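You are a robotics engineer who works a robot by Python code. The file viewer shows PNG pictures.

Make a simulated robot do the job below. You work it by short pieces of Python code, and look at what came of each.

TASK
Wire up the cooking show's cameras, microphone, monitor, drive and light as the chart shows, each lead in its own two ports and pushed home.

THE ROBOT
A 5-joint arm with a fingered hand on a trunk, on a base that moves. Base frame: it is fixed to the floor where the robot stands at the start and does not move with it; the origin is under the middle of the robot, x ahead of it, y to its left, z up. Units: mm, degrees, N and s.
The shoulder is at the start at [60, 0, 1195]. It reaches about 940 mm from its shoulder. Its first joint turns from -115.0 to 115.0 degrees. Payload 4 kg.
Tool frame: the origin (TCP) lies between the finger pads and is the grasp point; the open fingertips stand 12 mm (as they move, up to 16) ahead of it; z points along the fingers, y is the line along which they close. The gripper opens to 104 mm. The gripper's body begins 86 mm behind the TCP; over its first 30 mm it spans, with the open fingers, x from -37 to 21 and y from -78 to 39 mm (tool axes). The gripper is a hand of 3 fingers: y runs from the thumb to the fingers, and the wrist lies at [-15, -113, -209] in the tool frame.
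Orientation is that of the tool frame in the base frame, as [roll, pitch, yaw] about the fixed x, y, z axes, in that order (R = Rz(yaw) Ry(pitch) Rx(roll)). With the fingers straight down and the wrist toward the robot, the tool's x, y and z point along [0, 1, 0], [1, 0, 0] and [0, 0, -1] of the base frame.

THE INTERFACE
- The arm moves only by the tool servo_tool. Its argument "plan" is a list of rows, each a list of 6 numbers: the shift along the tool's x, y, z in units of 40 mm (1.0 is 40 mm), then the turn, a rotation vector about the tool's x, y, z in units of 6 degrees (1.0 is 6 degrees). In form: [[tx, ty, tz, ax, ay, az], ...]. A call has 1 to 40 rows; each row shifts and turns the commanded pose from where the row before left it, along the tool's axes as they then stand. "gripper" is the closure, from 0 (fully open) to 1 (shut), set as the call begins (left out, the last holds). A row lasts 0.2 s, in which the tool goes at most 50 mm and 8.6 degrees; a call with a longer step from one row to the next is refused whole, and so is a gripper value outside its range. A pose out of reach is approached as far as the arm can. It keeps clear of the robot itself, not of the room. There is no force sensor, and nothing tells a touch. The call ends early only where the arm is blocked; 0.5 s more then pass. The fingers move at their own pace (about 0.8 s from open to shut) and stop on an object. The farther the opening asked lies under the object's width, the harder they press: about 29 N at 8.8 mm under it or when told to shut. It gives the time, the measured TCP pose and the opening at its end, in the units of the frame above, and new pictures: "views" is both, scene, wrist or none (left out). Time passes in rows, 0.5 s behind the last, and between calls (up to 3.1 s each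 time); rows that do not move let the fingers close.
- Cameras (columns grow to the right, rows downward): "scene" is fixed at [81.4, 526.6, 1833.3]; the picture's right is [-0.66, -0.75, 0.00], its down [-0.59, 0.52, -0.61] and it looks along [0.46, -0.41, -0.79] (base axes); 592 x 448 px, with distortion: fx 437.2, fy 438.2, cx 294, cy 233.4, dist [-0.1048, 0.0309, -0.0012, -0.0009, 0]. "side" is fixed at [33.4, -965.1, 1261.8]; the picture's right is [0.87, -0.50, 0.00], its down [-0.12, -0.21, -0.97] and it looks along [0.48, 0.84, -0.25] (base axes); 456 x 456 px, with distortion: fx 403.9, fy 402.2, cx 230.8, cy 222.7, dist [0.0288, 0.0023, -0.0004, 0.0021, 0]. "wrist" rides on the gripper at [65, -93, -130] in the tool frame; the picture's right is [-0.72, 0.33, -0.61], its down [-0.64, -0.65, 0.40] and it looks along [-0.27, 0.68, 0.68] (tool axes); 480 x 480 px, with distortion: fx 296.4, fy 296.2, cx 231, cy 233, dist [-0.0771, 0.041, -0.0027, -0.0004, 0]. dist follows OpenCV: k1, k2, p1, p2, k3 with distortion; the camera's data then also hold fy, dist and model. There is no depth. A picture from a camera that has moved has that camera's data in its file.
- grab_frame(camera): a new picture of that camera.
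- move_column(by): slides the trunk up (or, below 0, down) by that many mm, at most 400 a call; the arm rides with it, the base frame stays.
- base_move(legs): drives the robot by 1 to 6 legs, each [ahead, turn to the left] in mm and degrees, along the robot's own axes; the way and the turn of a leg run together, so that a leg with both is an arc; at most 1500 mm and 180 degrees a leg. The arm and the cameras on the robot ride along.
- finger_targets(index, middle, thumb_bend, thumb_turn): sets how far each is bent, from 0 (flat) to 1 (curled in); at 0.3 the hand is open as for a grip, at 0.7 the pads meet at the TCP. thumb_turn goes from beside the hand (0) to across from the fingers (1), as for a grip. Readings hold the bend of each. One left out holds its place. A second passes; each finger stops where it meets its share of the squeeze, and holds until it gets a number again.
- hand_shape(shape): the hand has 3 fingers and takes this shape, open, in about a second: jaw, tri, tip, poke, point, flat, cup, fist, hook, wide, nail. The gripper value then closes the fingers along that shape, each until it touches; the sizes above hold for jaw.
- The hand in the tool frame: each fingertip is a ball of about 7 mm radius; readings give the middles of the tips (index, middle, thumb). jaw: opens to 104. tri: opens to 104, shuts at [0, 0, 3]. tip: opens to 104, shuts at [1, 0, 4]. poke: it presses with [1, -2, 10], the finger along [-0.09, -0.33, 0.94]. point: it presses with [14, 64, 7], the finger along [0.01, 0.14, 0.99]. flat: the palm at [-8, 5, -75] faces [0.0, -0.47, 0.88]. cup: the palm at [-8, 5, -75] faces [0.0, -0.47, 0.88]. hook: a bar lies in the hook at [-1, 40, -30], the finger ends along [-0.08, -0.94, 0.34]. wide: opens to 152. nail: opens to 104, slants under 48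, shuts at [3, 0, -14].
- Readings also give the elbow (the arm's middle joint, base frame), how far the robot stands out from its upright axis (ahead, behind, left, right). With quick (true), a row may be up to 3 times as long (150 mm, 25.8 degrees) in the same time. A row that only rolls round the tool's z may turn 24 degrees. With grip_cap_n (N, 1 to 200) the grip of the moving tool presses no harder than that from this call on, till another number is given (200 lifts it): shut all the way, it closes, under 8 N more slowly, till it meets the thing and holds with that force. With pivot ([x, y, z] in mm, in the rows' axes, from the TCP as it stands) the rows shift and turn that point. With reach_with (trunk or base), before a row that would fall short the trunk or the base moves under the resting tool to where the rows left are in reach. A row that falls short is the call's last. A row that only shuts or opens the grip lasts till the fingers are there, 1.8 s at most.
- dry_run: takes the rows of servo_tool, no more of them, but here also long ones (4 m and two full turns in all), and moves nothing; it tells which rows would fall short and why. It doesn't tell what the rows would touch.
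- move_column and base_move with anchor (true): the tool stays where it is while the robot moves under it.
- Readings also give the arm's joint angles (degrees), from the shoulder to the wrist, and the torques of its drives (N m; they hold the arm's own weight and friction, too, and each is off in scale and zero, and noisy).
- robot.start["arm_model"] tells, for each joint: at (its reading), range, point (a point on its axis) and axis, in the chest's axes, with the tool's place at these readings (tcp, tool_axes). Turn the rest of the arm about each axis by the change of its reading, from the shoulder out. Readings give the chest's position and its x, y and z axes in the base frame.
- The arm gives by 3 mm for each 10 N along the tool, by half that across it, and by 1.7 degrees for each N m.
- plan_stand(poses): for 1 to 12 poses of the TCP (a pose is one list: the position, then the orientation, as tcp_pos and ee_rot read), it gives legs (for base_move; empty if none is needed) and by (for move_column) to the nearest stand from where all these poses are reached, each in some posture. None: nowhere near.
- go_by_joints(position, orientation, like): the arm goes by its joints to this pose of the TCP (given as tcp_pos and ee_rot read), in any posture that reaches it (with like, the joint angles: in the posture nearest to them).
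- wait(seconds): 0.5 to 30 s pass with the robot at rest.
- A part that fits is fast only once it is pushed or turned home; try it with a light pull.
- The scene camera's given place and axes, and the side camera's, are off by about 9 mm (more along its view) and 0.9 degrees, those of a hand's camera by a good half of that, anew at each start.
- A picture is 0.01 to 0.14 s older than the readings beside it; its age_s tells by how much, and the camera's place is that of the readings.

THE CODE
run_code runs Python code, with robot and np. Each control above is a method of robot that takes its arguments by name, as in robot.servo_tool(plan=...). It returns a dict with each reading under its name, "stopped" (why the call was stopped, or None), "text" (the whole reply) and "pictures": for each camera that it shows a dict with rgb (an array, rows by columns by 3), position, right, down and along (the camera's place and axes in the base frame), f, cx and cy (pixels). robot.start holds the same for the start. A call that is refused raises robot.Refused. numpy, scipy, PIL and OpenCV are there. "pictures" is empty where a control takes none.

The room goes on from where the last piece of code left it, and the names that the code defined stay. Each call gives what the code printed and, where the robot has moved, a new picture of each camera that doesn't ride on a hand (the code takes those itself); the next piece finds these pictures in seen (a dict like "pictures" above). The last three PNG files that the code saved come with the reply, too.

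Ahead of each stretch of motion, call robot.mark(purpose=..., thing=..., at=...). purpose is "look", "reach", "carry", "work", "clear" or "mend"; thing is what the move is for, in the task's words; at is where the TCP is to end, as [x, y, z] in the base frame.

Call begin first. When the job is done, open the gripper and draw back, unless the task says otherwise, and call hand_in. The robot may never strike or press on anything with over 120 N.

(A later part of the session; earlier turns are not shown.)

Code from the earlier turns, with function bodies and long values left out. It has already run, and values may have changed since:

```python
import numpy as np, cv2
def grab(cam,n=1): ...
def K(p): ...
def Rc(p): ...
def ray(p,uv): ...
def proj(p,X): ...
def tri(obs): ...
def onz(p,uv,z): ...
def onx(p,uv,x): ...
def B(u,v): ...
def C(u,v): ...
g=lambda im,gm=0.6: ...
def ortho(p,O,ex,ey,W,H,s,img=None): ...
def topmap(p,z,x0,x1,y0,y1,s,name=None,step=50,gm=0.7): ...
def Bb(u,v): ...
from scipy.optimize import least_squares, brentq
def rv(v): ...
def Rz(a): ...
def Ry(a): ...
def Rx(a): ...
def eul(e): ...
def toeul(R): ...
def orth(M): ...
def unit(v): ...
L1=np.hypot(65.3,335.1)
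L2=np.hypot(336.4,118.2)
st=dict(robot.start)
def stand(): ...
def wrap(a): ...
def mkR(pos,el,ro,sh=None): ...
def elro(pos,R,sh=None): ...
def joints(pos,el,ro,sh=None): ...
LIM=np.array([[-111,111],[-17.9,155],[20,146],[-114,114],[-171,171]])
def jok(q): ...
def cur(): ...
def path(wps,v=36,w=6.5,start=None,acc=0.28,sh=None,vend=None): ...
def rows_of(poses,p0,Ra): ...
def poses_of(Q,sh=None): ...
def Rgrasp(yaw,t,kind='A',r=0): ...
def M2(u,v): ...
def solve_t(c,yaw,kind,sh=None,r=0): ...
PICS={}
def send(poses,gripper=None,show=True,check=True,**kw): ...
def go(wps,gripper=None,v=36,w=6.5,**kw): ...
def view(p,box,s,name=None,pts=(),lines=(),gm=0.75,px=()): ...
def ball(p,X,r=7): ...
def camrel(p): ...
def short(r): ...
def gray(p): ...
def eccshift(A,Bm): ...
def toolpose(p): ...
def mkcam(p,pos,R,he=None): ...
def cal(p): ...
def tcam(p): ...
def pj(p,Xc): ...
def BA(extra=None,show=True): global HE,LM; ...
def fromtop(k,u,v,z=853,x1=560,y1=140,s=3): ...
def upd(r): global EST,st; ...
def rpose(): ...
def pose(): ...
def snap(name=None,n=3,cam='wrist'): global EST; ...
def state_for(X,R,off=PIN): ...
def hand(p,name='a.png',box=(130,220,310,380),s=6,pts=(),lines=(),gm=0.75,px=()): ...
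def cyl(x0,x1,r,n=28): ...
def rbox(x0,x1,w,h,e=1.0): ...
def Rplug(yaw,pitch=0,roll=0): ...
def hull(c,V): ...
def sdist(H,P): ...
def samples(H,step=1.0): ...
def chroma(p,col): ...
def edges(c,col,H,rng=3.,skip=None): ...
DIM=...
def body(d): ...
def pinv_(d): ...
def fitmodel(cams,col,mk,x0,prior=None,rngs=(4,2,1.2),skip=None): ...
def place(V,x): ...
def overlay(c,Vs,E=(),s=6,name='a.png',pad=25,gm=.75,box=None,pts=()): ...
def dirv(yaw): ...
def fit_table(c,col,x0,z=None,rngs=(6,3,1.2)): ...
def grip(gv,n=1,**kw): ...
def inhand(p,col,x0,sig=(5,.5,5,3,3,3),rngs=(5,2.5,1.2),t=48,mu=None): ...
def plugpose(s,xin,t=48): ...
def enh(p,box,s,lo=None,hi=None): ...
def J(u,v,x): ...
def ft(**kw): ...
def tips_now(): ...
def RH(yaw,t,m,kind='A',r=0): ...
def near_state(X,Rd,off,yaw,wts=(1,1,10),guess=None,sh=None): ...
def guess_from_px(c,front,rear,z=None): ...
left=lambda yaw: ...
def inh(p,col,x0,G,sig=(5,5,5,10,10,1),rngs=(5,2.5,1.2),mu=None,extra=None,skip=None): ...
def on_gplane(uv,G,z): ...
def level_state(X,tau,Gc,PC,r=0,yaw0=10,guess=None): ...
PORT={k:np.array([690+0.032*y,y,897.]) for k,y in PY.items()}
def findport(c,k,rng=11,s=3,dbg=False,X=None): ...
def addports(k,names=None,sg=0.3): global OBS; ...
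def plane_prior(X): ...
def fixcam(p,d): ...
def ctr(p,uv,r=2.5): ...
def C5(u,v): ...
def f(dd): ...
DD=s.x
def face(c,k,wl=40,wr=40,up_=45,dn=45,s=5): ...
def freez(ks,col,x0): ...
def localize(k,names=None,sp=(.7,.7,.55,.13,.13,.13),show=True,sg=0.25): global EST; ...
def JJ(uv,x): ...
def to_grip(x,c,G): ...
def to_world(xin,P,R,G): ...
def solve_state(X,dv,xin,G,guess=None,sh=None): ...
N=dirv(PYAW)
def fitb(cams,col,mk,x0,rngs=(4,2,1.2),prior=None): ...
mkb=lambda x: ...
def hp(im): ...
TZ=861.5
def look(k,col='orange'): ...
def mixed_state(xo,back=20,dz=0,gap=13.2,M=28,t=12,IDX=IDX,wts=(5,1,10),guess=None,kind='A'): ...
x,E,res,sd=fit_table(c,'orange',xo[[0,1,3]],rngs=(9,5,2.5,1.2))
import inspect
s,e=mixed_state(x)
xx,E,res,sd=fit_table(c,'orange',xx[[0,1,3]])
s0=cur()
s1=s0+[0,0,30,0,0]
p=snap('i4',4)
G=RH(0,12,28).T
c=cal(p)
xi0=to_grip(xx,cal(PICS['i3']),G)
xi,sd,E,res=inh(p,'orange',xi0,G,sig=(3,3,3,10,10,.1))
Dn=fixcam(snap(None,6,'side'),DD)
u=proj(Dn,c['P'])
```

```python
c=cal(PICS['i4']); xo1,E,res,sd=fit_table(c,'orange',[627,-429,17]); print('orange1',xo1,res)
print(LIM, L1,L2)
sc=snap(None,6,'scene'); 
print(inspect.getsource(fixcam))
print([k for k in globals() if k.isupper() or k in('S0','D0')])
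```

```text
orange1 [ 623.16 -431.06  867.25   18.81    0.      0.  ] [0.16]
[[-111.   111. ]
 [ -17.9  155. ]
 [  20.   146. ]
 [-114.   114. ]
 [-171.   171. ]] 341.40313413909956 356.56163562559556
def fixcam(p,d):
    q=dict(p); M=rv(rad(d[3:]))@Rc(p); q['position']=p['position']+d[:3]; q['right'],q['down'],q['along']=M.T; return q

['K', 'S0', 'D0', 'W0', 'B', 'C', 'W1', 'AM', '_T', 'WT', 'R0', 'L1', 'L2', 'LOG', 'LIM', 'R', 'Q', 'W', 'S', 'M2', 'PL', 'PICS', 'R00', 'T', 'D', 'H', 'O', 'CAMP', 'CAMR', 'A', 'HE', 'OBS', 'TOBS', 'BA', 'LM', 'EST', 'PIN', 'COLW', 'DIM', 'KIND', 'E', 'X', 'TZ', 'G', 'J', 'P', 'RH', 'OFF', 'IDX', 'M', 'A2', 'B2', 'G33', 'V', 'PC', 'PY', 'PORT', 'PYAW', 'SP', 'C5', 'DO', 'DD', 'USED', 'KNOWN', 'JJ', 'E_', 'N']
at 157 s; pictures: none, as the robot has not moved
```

```python
def tilt_for(X,yaw,m=0,kind='A',off=np.array([3,0,-6.]),sh=None):
    f=lambda t: elro(X-RH(yaw,t,m,kind)@off,RH(yaw,t,m,kind),sh)[2]
    t=least_squares(lambda v:[f(v[0])],[0.]).x[0]; R=RH(yaw,t,m,kind); P=X-R@off; e=elro(P,R,sh); return t,np.r_[P,e[0],e[1]]
for nm,xo in (('orange2',[478,-255,54]),('yellow1',[407,-243,89]),('yellow2',[377,-231,85]),('teal1',[445,-170,-66]),('teal2',[396,-190,-72]),('purple1',[457,10,-107]),('purple2',[383.5,65,-120]),('orange1',[623,-431,18.8])):
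    X=np.r_[xo[:2],TZ+6]-18*dirv(xo[2])
    for kind in 'AB':
        t,s=tilt_for(X,xo[2],0,kind); q=joints(s[:3],s[3],s[4]); print(nm,kind,round(t,1),s,q,jok(q))
```

```text
orange2 A 9.8 [ 466.28 -271.13  861.08   51.91   16.06] [-20.44  67.   120.28 -45.37  16.06 410.45] True
orange2 B -16.0 [ 468.15 -268.56  860.91  129.83 -154.58] [ -27.73   82.68   62.83   74.32 -154.58  631.18] True
yellow1 A -16.8 [ 406.61 -265.6   862.63   49.87  -26.69] [-21.65  67.61 129.14 -56.89 -26.69 365.64] True
yellow1 B 16.2 [ 406.77 -256.44  862.58  129.91  154.22] [-22.35  73.56  84.65  61.71 154.22 563.41] True
yellow2 A -13.8 [ 375.05 -253.26  862.39   50.87  -22.22] [-21.1   68.6  133.41 -61.14 -22.22 343.25] True
yellow2 B 12.2 [ 375.8  -244.74  862.27  128.69  160.16] [-22.94  70.5   93.69  54.5  160.16 529.19] True
teal1 A -25.6 [ 435.52 -148.72  863.39  133.92  141.46] [-37.82  76.67  78.49  68.76 141.46 584.71] True
teal1 B 24.0 [ 439.79 -158.29  863.24   46.84  -36.56] [-39.26  69.05 128.92 -61.14 -36.56 366.77] True
teal2 A -23.1 [ 388.86 -168.02  863.16  132.73  144.65] [-34.15  72.34  90.87  59.52 144.65 540.24] True
teal2 B 22.1 [ 391.99 -177.67  863.07   47.75  -33.98] [-35.16  70.8  134.5  -67.55 -33.98 337.49] True
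purple1 A 41.7 [ 461.75   25.54  861.02  143.39 -124.04] [ -68.11  104.62   24.34  104.43 -124.04  694.1 ] True
purple1 B -28.2 [462.32  27.4  860.79  44.74  41.71] [-58.78  72.35 122.63 -60.24  41.71 398.79] True
purple2 A 93.4 [389.42  75.25 864.87 182.77 -88.31] [   nan    nan    nan    nan    nan 789.68] False
purple2 B -86.9 [395.41  85.64 864.18   2.51  88.42] [ -69.38  107.67  103.03 -118.19   88.42  490.42] False
orange1 A 36.3 [ 607.04 -436.43  860.89   40.04   50.72] [-10.66  78.44  87.02 -35.42  50.72 554.76] True
orange1 B -48.2 [ 603.62 -437.6   861.26  147.82 -118.3 ] [   nan    nan    nan    nan    nan 897.68] False
at 157 s; pictures: none, as the robot has not moved
```

```python
X=np.r_[478,-255,TZ+6]-18*dirv(54); t,s=tilt_for(X,54)
robot.mark(purpose='reach',thing='orange lead, second plug',at=[float(v) for v in s[:3]])
s0=cur()
go([s0+[-25,25,40,-5,-5],s+[0,0,55,0,0]])
r=upd(robot.hand_shape(shape='nail')); print(st['fingertips'],st['gripper_width'],st['bend'])
go([s+[0,0,22,0,0]],gripper=0.78,v=14)
print(st['fingertips'],st['gripper_width'],st['bend'])
p=snap('j1',4); localize('j1'); hand(p,'a.png',box=(0,0,480,480),s=2.2); hand(p,'b.png',box=(130,220,310,390),s=6)
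c=cal(p);Dn=fixcam(snap(None,6,'side'),DD); u=proj(Dn,c['P']); view(Dn,(u[0]-40,u[1]-50,u[0]+40,u[1]+25),12,'c.png',gm=.55)
```

```text
t=160.3 n=12 tcp=[ 467.4 -273.5  915.5] err=[ 1.12 -2.37 -0.58] rot=[ 0.06 -0.04 -0.3 ] w=3.9 tips=[4.9, -6.5, -5.9],[6.2, -23.0, 3.1] q=[-20.3, 57.5, 0.0, 126.5, 0.0, -42.1, 16.3]
[[0.6, 58.2, 2.5], [-9.2, -5.3, -47.9], [-0.6, -58.6, 2.2]] 98.1 [0.31, 0.94, 0.3, 0.97]
t=162.9 n=6 tcp=[ 464.9 -269.3  882.8] err=[-1.38  1.83 -0.28] rot=[-0.02  0.02  0.21] w=27.1 tips=[3.2, 18.3, -13.7],[1.9, -21.9, -14.7] q=[-20.6, 63.3, 0.0, 123.3, 0.0, -44.7, 16.1]
[[3.2, 18.3, -13.7], [-8.8, -4.6, -46.8], [1.9, -21.9, -14.7]] 27.1 [0.71, 0.93, 0.5, 1.0]
loc j1 [ 0.02 -0.24 -0.08  0.04  0.02  0.  ] ['DRIVE', 'MON_V', 'MON_P', 'HUB_A', 'HUB_B', 'HUB_C', 'HUB_D', 'LIGHT'] max px 0.1
at 163 s; pictures: scene, side, a.png, b.png, c.png
```

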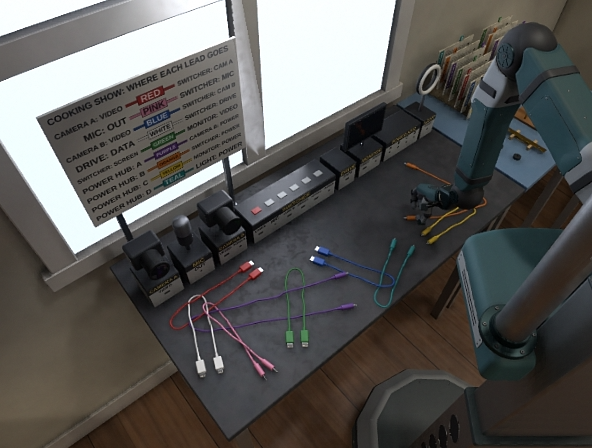

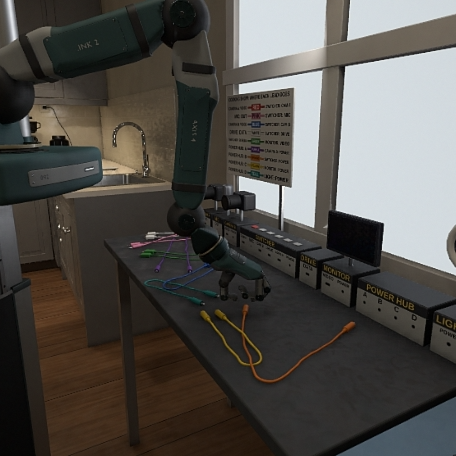

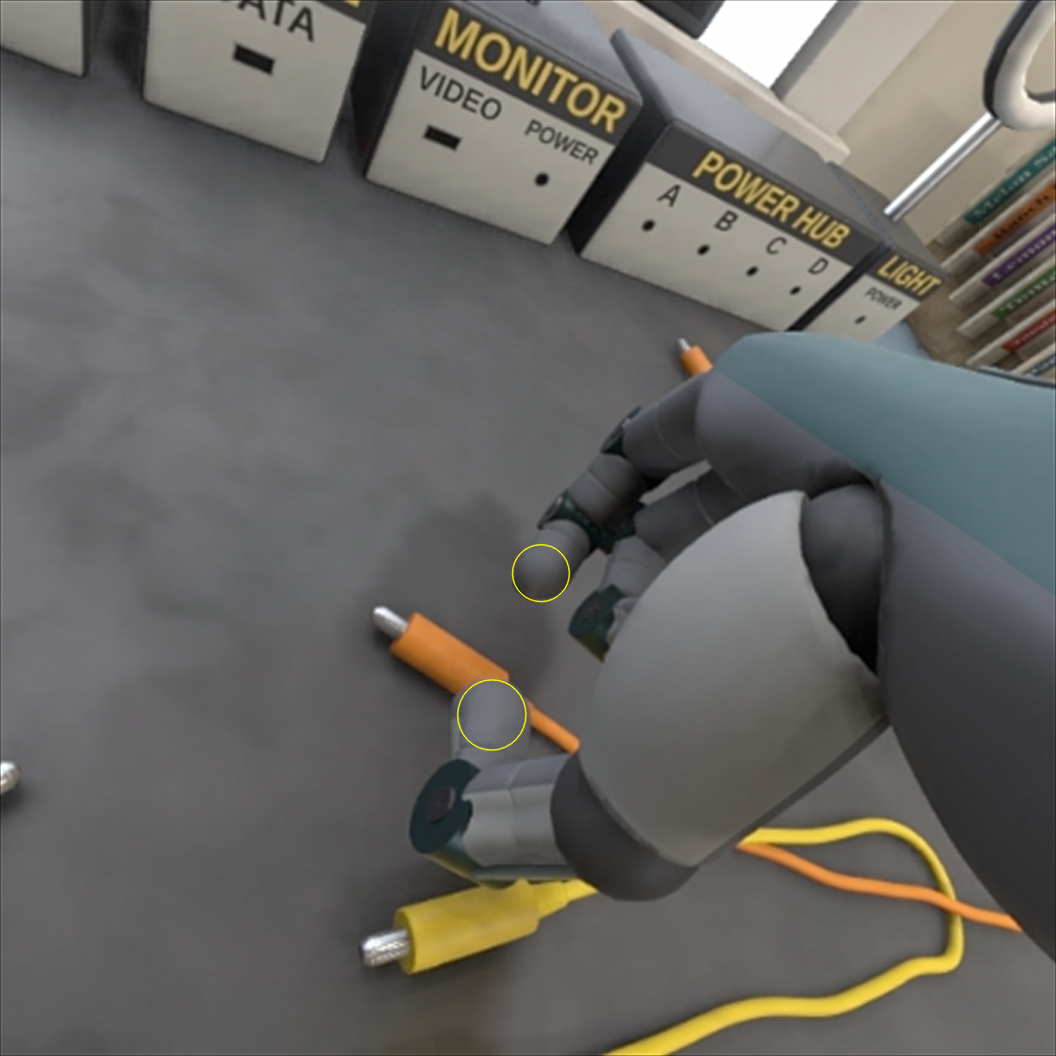

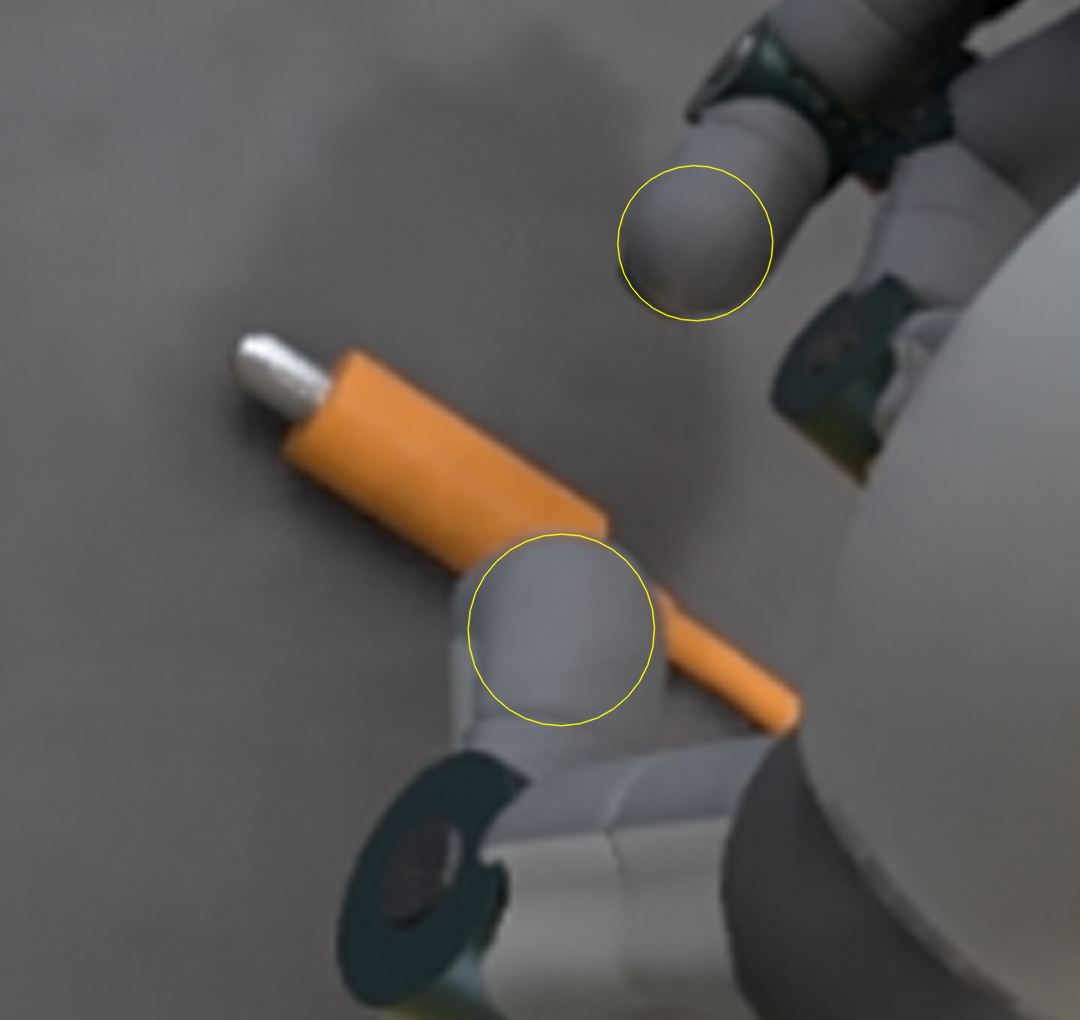

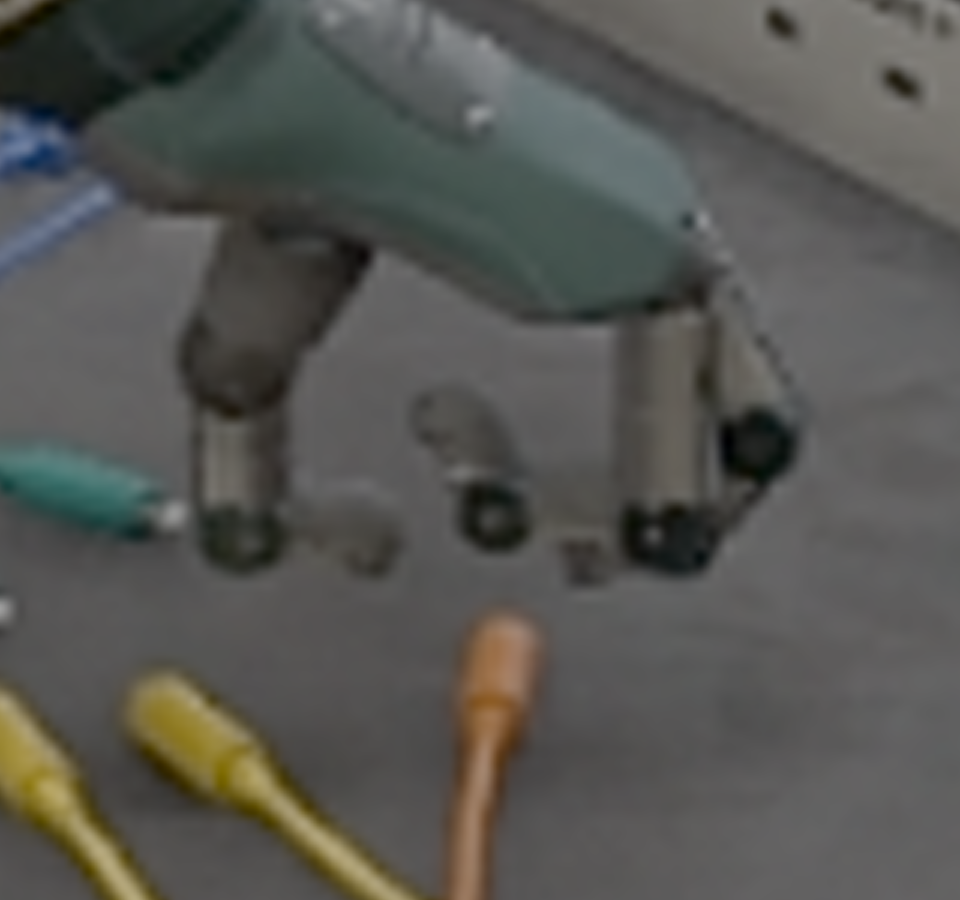

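```python
c=cal(PICS['j1']); x,E,res,sd=fit_table(c,'orange',guess_from_px(c,(130+320/6,220+402/6),(130+575/6,220+570/6))); print(x,res,sd)
NP=np.array([2.6,-1.5,-14.2])
X=np.r_[x[:2],TZ+7-1.0]-18*dirv(x[3]); t,s=tilt_for(X,x[3],off=NP); print(t,s)
q0=st['joint torques']
go([s+[0,0,7,0,0],s],v=12)
print(q0,st['joint torques'],st['fingertips'])
p=snap('j2',4); localize('j2'); hand(p,'a.png',box=(130,220,310,390),s=6)
c=cal(p); xx,E,res,sd=fit_table(c,'orange',x[[0,1,3]]); print(xx,res,sd)
for t_ in st['fingertips']:
    W=c['P']+c['R']@np.array(t_); print(W, Rz(-xx[3])@(W-xx[:3]))
Dn=fixcam(snap(None,6,'side'),DD); u=proj(Dn,c['P']); view(Dn,(u[0]-40,u[1]-50,u[0]+40,u[1]+25),12,'c.png',gm=.55)
```

```text
[ 478.24 -255.05  867.25   53.06    0.      0.  ] [0.21] [0.08 0.09 0.27]
10.698286503742203 [ 468.67 -270.27  853.06   51.71   17.42]
t=164.5 n=6 tcp=[ 468.5 -269.4  853.2] err=[-0.17  0.87  0.14] rot=[-0.2 -0.1  0.3] w=23.5 tips=[3.2, 18.3, -13.7],[2.6, -19.5, -15.1] q=[-20.6, 68.8, 0.0, 119.1, 0.0, -46.3, 17.2]
[-0.11, -17.35, 0.17, -0.66, 0.0, -0.68, 0.07] [0.17, -16.68, 0.35, -0.03, 0.01, -0.39, -0.02] [[3.2, 18.3, -13.7], [-8.8, -4.6, -46.8], [2.6, -19.5, -15.1]]
loc j2 [ 0.41 -0.51  0.14 -0.01 -0.02  0.04] ['MON_V', 'MON_P', 'HUB_A', 'HUB_B', 'HUB_C', 'HUB_D', 'LIGHT'] max px 0.12
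[ 478.4  -254.62  867.25   52.3     0.      0.  ] [0.35] [0.07 0.07 0.24]
[ 483.78 -280.41  867.26] [-17.12 -20.03   0.01]
[ 454.65 -281.02  897.52] [-35.41   2.64  30.27]
[ 452.94 -258.53  868.39] [-18.67  17.75   1.14]
at 164 s; pictures: scene, side, a.png, c.png
```

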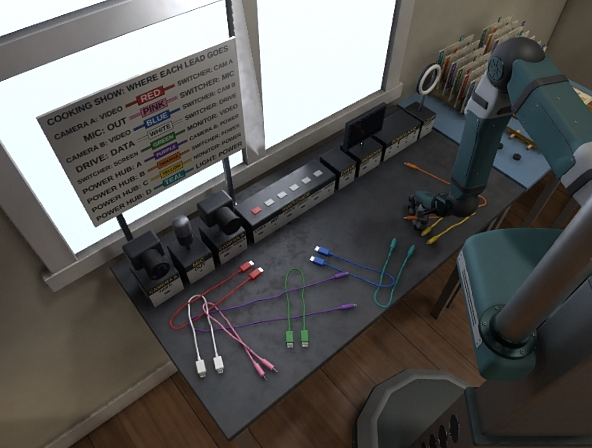

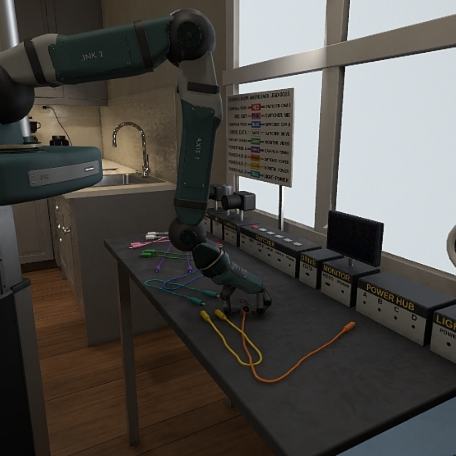

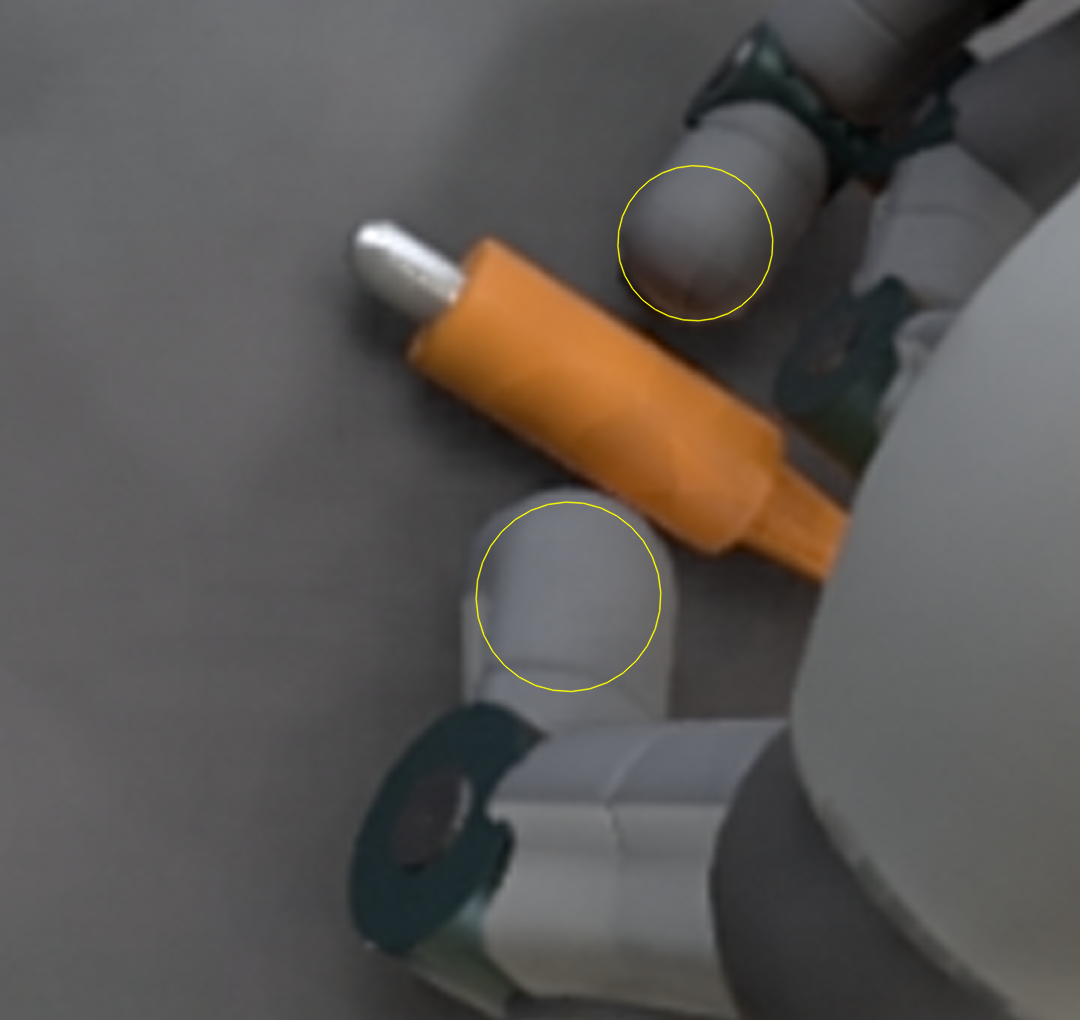

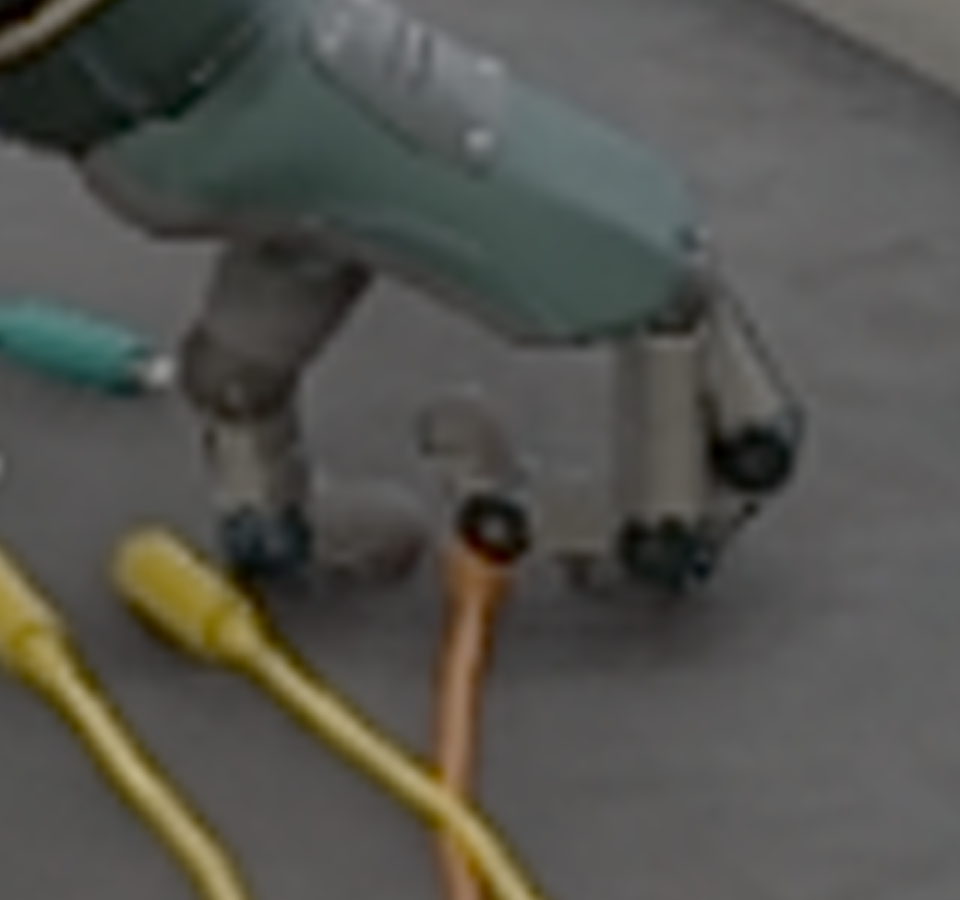

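```python
s=cur()+np.r_[-1.0*left(52)[:2]*-1,-2.3,0,0]
go([s],v=12); print(st['joint torques'],st['fingertips'])
grip(1.0,1,grip_cap_n=5)
p=snap('j3',4); localize('j3'); hand(p,'a.png',box=(130,220,310,390),s=6)
c=cal(p); xx,E,res,sd=fit_table(c,'orange',x[[0,1,3]]); print(xx,res,sd)
for t_ in st['fingertips']:
    W=c['P']+c['R']@np.array(t_); print(W, Rz(-xx[3])@(W-xx[:3]))
Dn=fixcam(snap(None,6,'side'),DD); u=proj(Dn,c['P']); view(Dn,(u[0]-40,u[1]-50,u[0]+40,u[1]+25),12,'c.png',gm=.55)
```

```text
t=165.1 n=2 tcp=[ 468.3 -269.1  853. ] err=[0.33 0.31 2.16] rot=[ 0.06 -0.02 -0.03] w=23.6 tips=[1.8, 18.9, -14.5],[2.2, -19.1, -14.2] q=[-20.7, 68.9, 0.0, 119.1, 0.0, -46.3, 17.2]
[-0.18, -15.26, 0.41, 0.71, -0.01, 0.23, 0.01] [[1.8, 18.9, -14.5], [-8.8, -4.6, -46.8], [2.2, -19.1, -14.2]]
t=165.8 tcp=[468.3, -268.1, 852.0] w=13.8 tips=[[3.0, 12.0, -14.2], [-8.8, -4.6, -46.8], [2.9, -14.8, -16.0]] bend=[0.74, 0.93, 0.5, 1.0] tq=[-0.27, -15.84, 0.24, -0.26, 0.02, -0.14, -0.02]
loc j3 [ 0.1  -1.24  0.17 -0.01 -0.03 -0.04] ['MON_V', 'MON_P', 'HUB_A', 'HUB_B', 'HUB_C', 'HUB_D', 'LIGHT'] max px 0.13
[ 477.03 -253.76  867.25   53.09    0.      0.  ] [0.19] [0.07 0.07 0.22]
[ 477.43 -276.43  867.42] [-17.9  -13.93   0.17]
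[ 453.56 -280.6   897.27] [-35.56   2.65  30.02]
[ 455.66 -260.78  869.12] [-18.45  12.87   1.87]
at 166 s; pictures: scene, side, a.png, c.png
```

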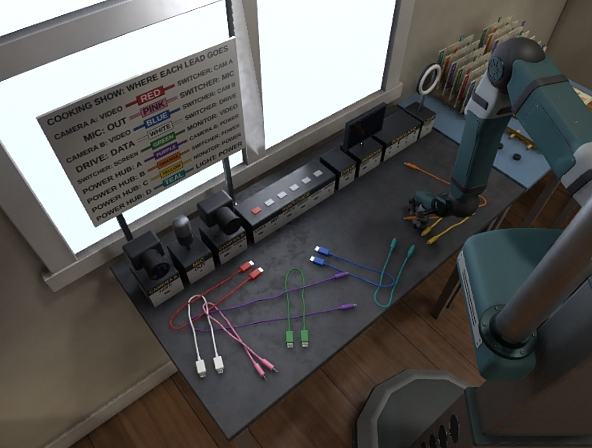

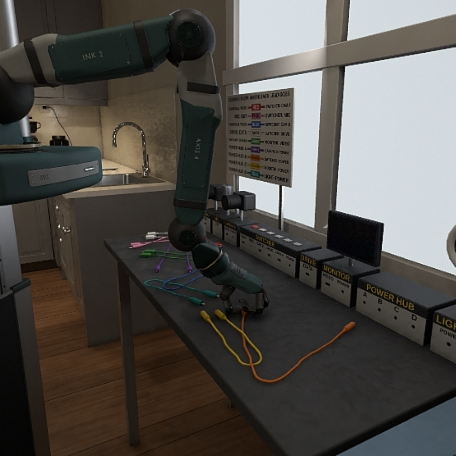

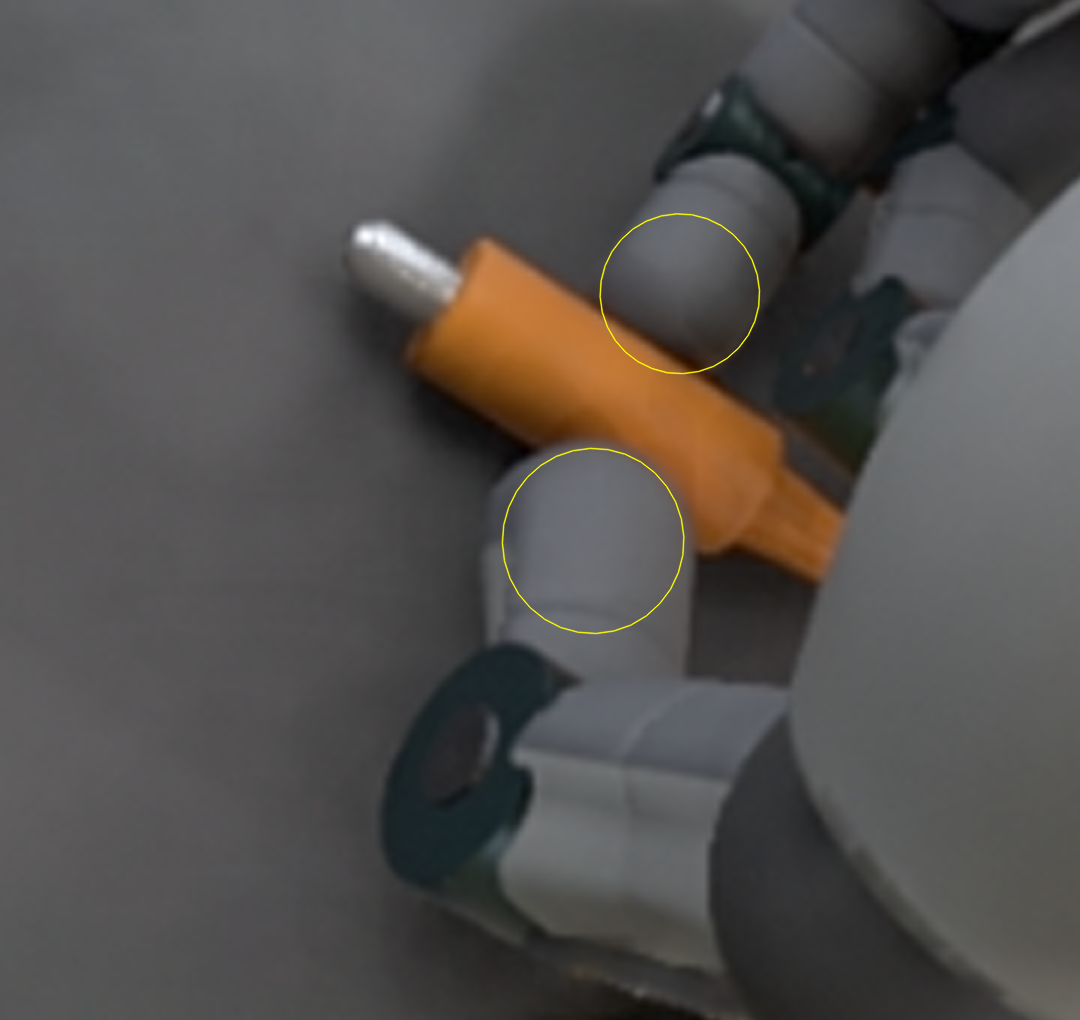

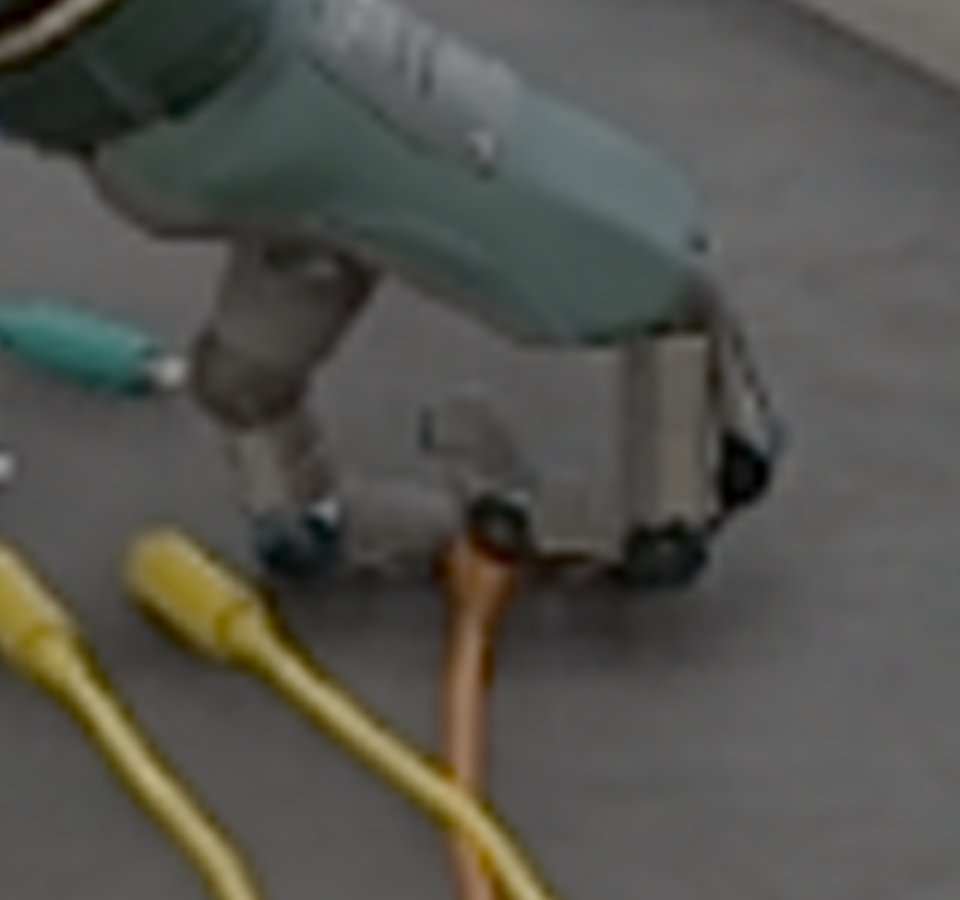

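```python
print(tips_now())
robot.mark(purpose='carry',thing='orange lead, second plug to SWITCHER POWER',at=[650,-142,885])
s0=cur(); 
send(poses_of([s0+[0,0,dz,0,0] for dz in (4,12,20,28,34)]))
print(st['joint torques'],st['fingertips'])
p=snap('j4',4); localize('j4'); hand(p,'a.png',box=(130,220,310,390),s=6)
G=RH(0,t,0).T
c=cal(p); xi0=to_grip(xx,cal(PICS['j3']),G); print(xi0)
xi,sd,E,res=inh(p,'orange',xi0,G,sig=(3,3,3,10,10,.1)); print(xi,sd,res)
Dn=fixcam(snap(None,6,'side'),DD); u=proj(Dn,c['P']); view(Dn,(u[0]-40,u[1]-50,u[0]+40,u[1]+25),12,'c.png',gm=.55)
```

```text
[[ 477. -275.  865.]
 [ 454. -280.  896.]
 [ 456. -259.  866.]]
t=167.4 n=5 tcp=[ 467.4 -268.7  884.2] err=[-0.22  0.87 -2.69] rot=[ 0.16 -0.08  0.02] w=7.1 tips=[3.4, 8.5, -13.3],[3.0, -14.9, -14.8] q=[-20.7, 63.2, 0.0, 123.2, 0.0, -44.8, 17.2]
[-0.62, -18.0, 0.24, -0.83, -0.01, -0.61, 0.11] [[3.4, 8.5, -13.3], [-8.6, -4.3, -53.0], [3.0, -14.9, -14.8]]
loc j4 [ 0.37 -0.42  0.31 -0.04 -0.06  0.01] ['DRIVE', 'MON_V', 'MON_P', 'HUB_A', 'HUB_B', 'HUB_C', 'HUB_D', 'LIGHT'] max px 0.08
[18.27  1.85 14.4  -0.27  0.12  0.12]
[18.51  6.01 16.86  6.3   9.38  0.12] [0.11 0.52 0.75 0.9  1.27 0.1 ] [0.12]
at 168 s; pictures: scene, side, a.png, c.png
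```

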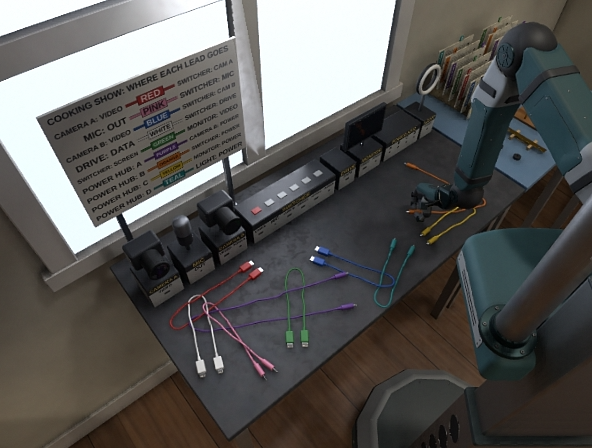

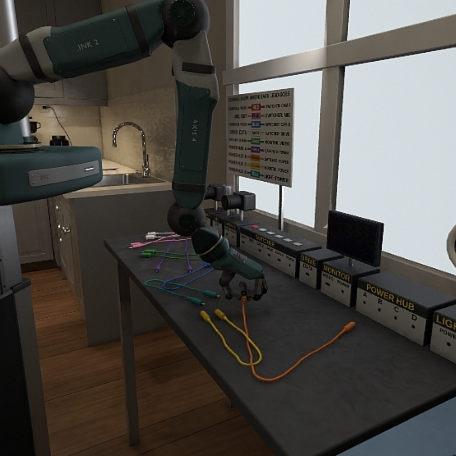

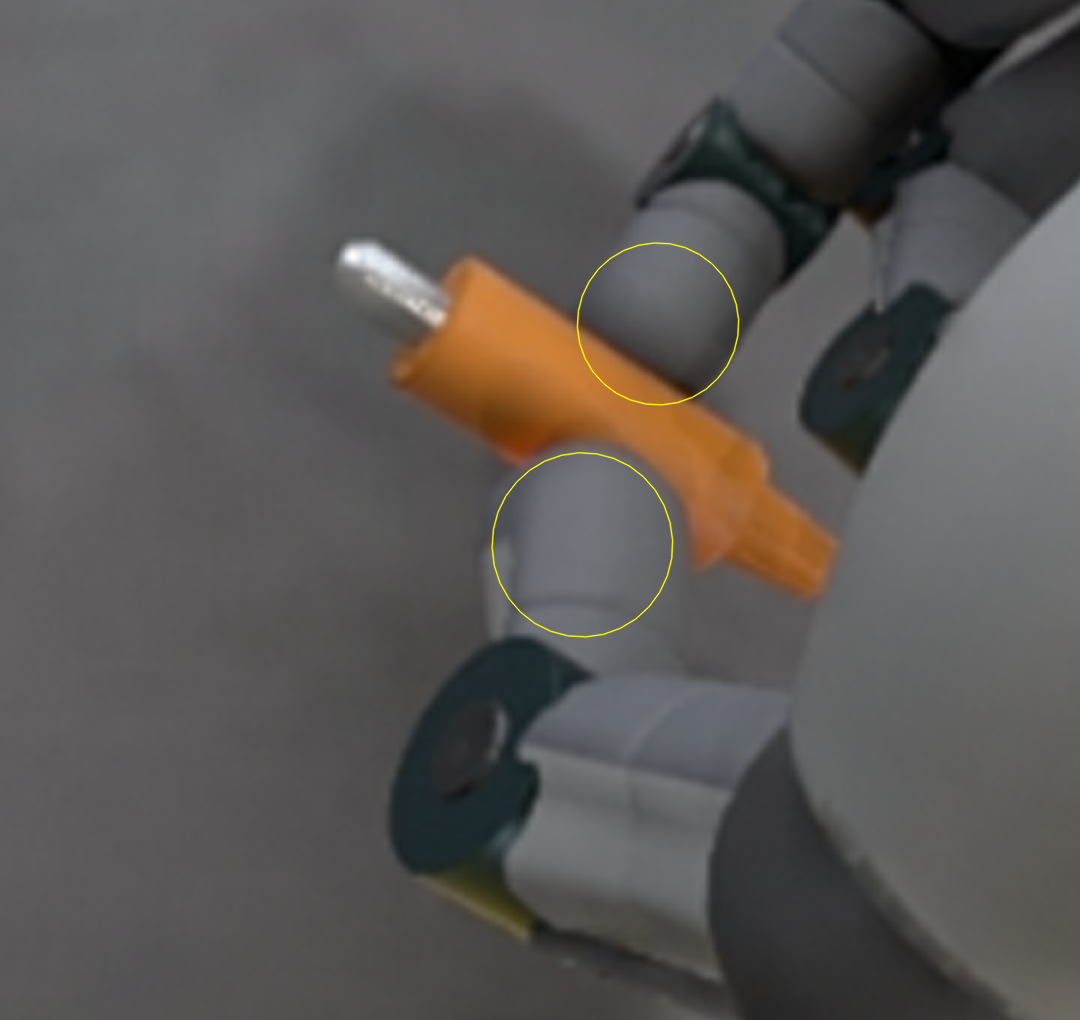

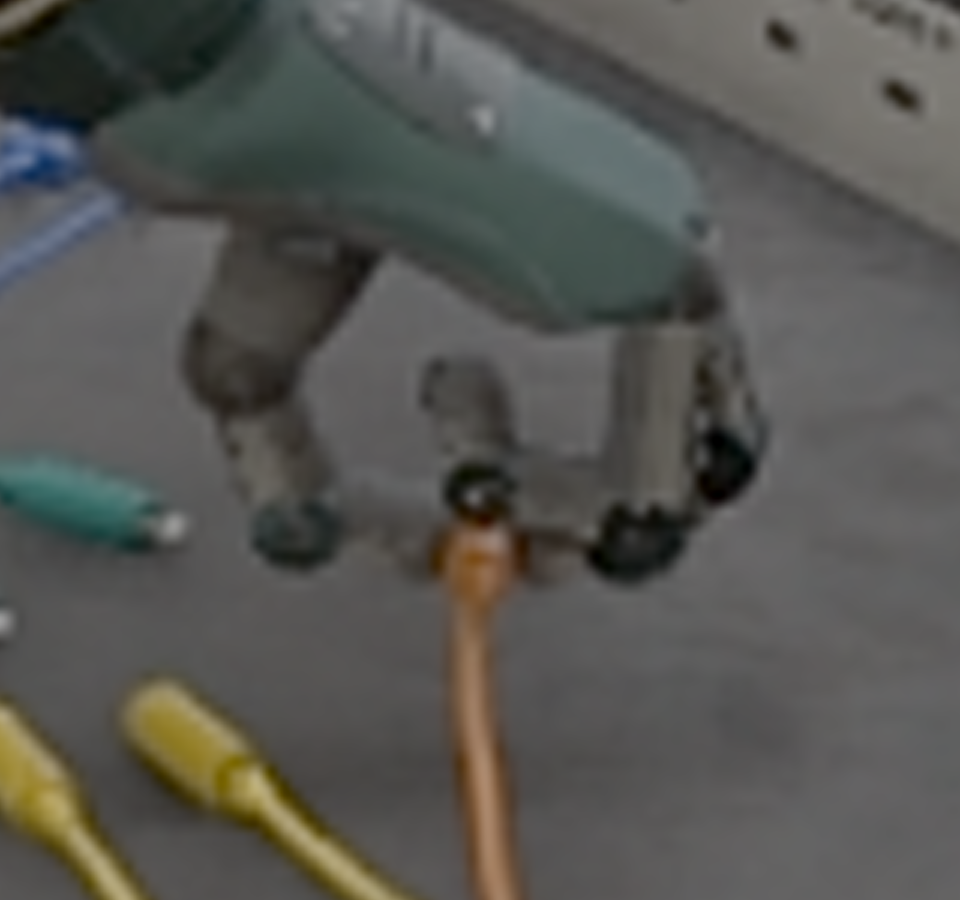

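```python
grip(1.0,1,grip_cap_n=14)
p=snap('j5',4); localize('j5'); hand(p,'a.png',box=(130,220,310,390),s=6)
xi,sd,E,res=inh(p,'orange',xi,G,sig=(3,3,3,10,10,.1)); print(xi,sd,res, tips_now())
overlay(tcam(p),[place(body(DIM['barrel']),xi)@G.T],E[0],name='b.png',s=8)
s=solve_state(PORT['SW_POWER']-N*28,N,xi,G,guess=np.r_[640,-142,880,80,60]); print(s,joints(s[:3],s[3],s[4])); print(mkR(s[:3],s[3],s[4]))
```

```text
t=168.3 tcp=[467.4, -268.7, 884.5] w=5.3 tips=[[3.4, 8.5, -13.3], [-9.0, -3.2, -56.6], [2.7, -12.7, -15.0]] bend=[0.75, 0.99, 0.5, 1.0] tq=[-0.21, -17.34, 0.22, -0.86, -0.01, -0.68, 0.12]
loc j5 [ 0.42 -0.49  0.25 -0.04 -0.05  0.02] ['DRIVE', 'MON_V', 'MON_P', 'HUB_A', 'HUB_B', 'HUB_C', 'HUB_D', 'LIGHT'] max px 0.09
[18.61  6.01 17.59  7.57 10.43  0.12] [0.11 0.5  0.73 0.85 1.19 0.1 ] [0.15] [[ 475. -272.  899.]
 [ 454. -282.  940.]
 [ 458. -260.  900.]]
[ 638.1  -135.05  879.95   94.34   92.6 ] [-38.77  75.58  66.15  42.61  92.6  622.28]
[[ 0.99 -0.15  0.02]
 [-0.13 -0.79  0.6 ]
 [-0.08 -0.6  -0.8 ]]
at 169 s; pictures: scene, side, a.png, b.png
```

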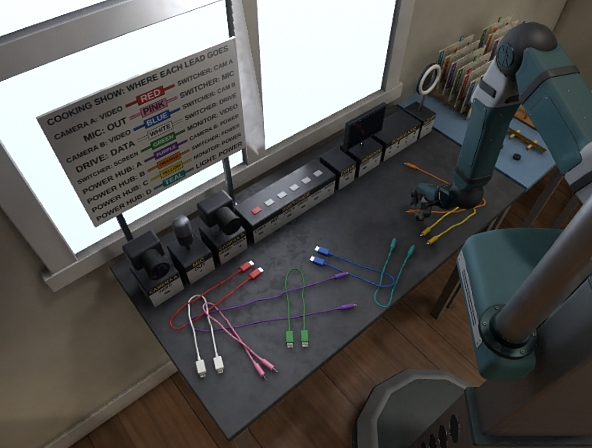

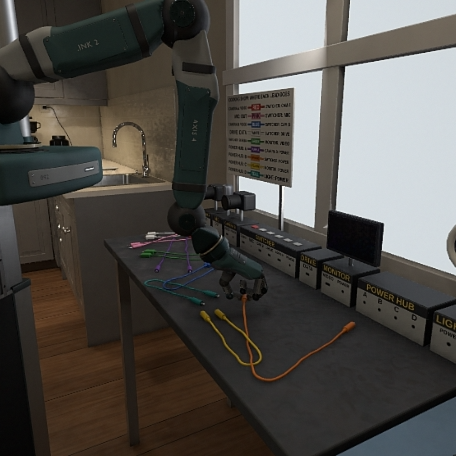

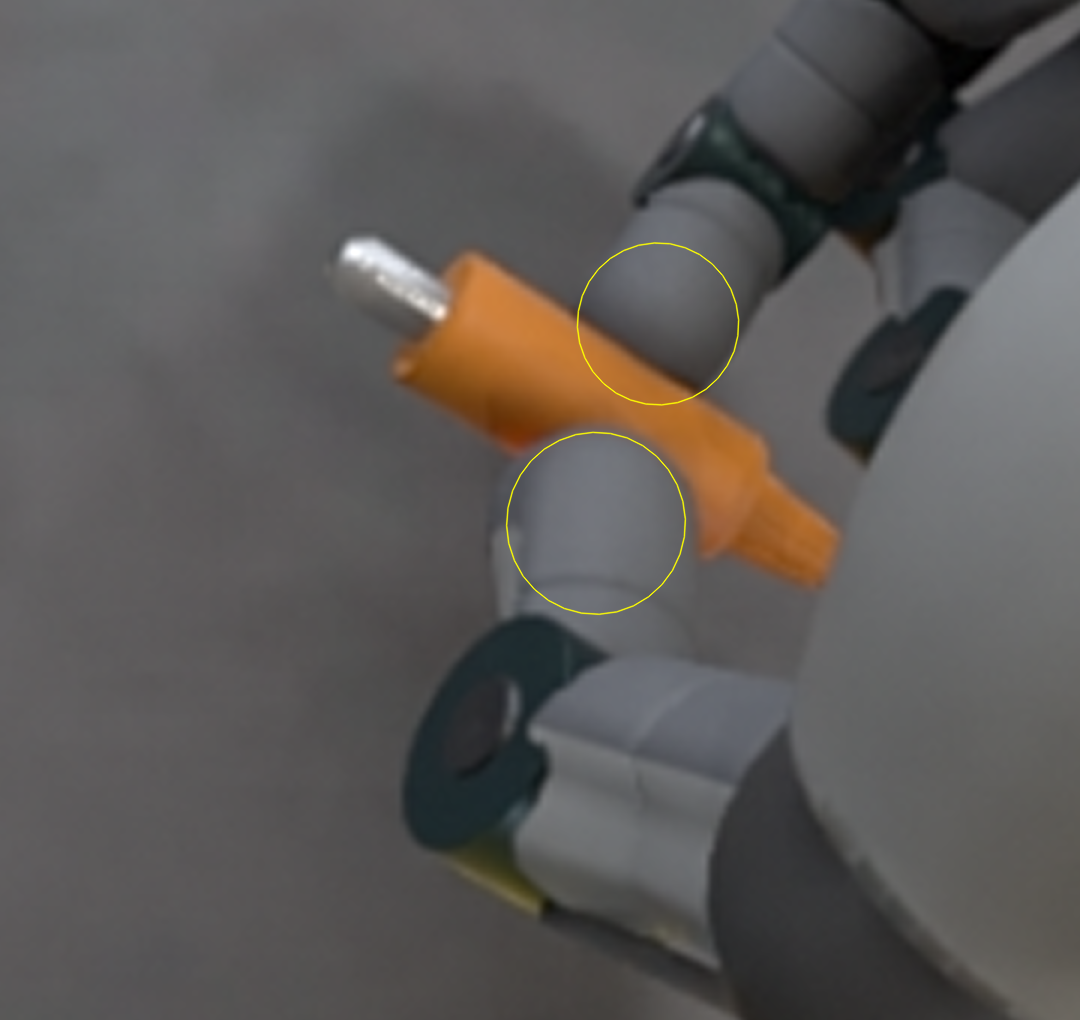

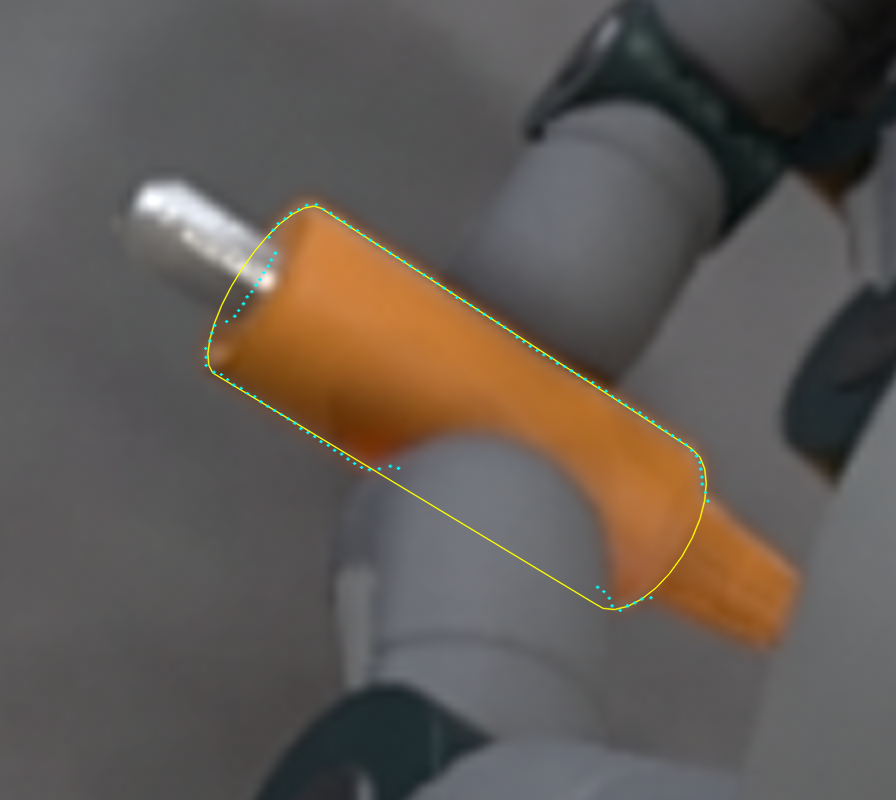

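```python
s0=cur(); mid=s0*.4+s*.6+[-15,0,22,0,0]
go([mid,s],v=26,w=5.5)
p=snap('j6',4); localize('j6'); 
xi,sd,E,res=inh(p,'orange',xi,G,sig=(3,3,3,10,10,.1)); print(xi,sd,res)
c=cal(p); print(to_world(xi,c['P'],c['R'],G), PORT['SW_POWER'])
hand(p,'a.png',box=(0,0,480,480),s=2.2); overlay(tcam(p),[place(body(DIM['barrel']),xi)@G.T],E[0],name='b.png',s=6,box=np.array([110,200,290,350]))
Dn=fixcam(snap(None,6,'side'),DD); u=proj(Dn,c['P']); view(Dn,(u[0]-40,u[1]-50,u[0]+40,u[1]+25),12,'c.png',gm=.55)
```

```text
t=172.4 n=17 tcp=[ 639.3 -133.8  879.3] err=[ 1.2   1.25 -0.65] rot=[-0.02 -0.23 -0.09] w=4.2 tips=[3.4, 8.5, -13.3],[2.7, -12.7, -15.0] q=[-38.8, 75.7, 0.0, 66.0, 0.0, 42.4, 92.8]
[15.76  5.69 14.89 15.19 16.66  0.12] [0.14 0.52 0.78 0.67 0.93 0.1 ] [0.15]
[ 657.8  -139.63  891.48    0.32    9.72   40.11] [ 688.04 -142.15  892.96]
at 173 s; pictures: scene, side, a.png, b.png, c.png
```

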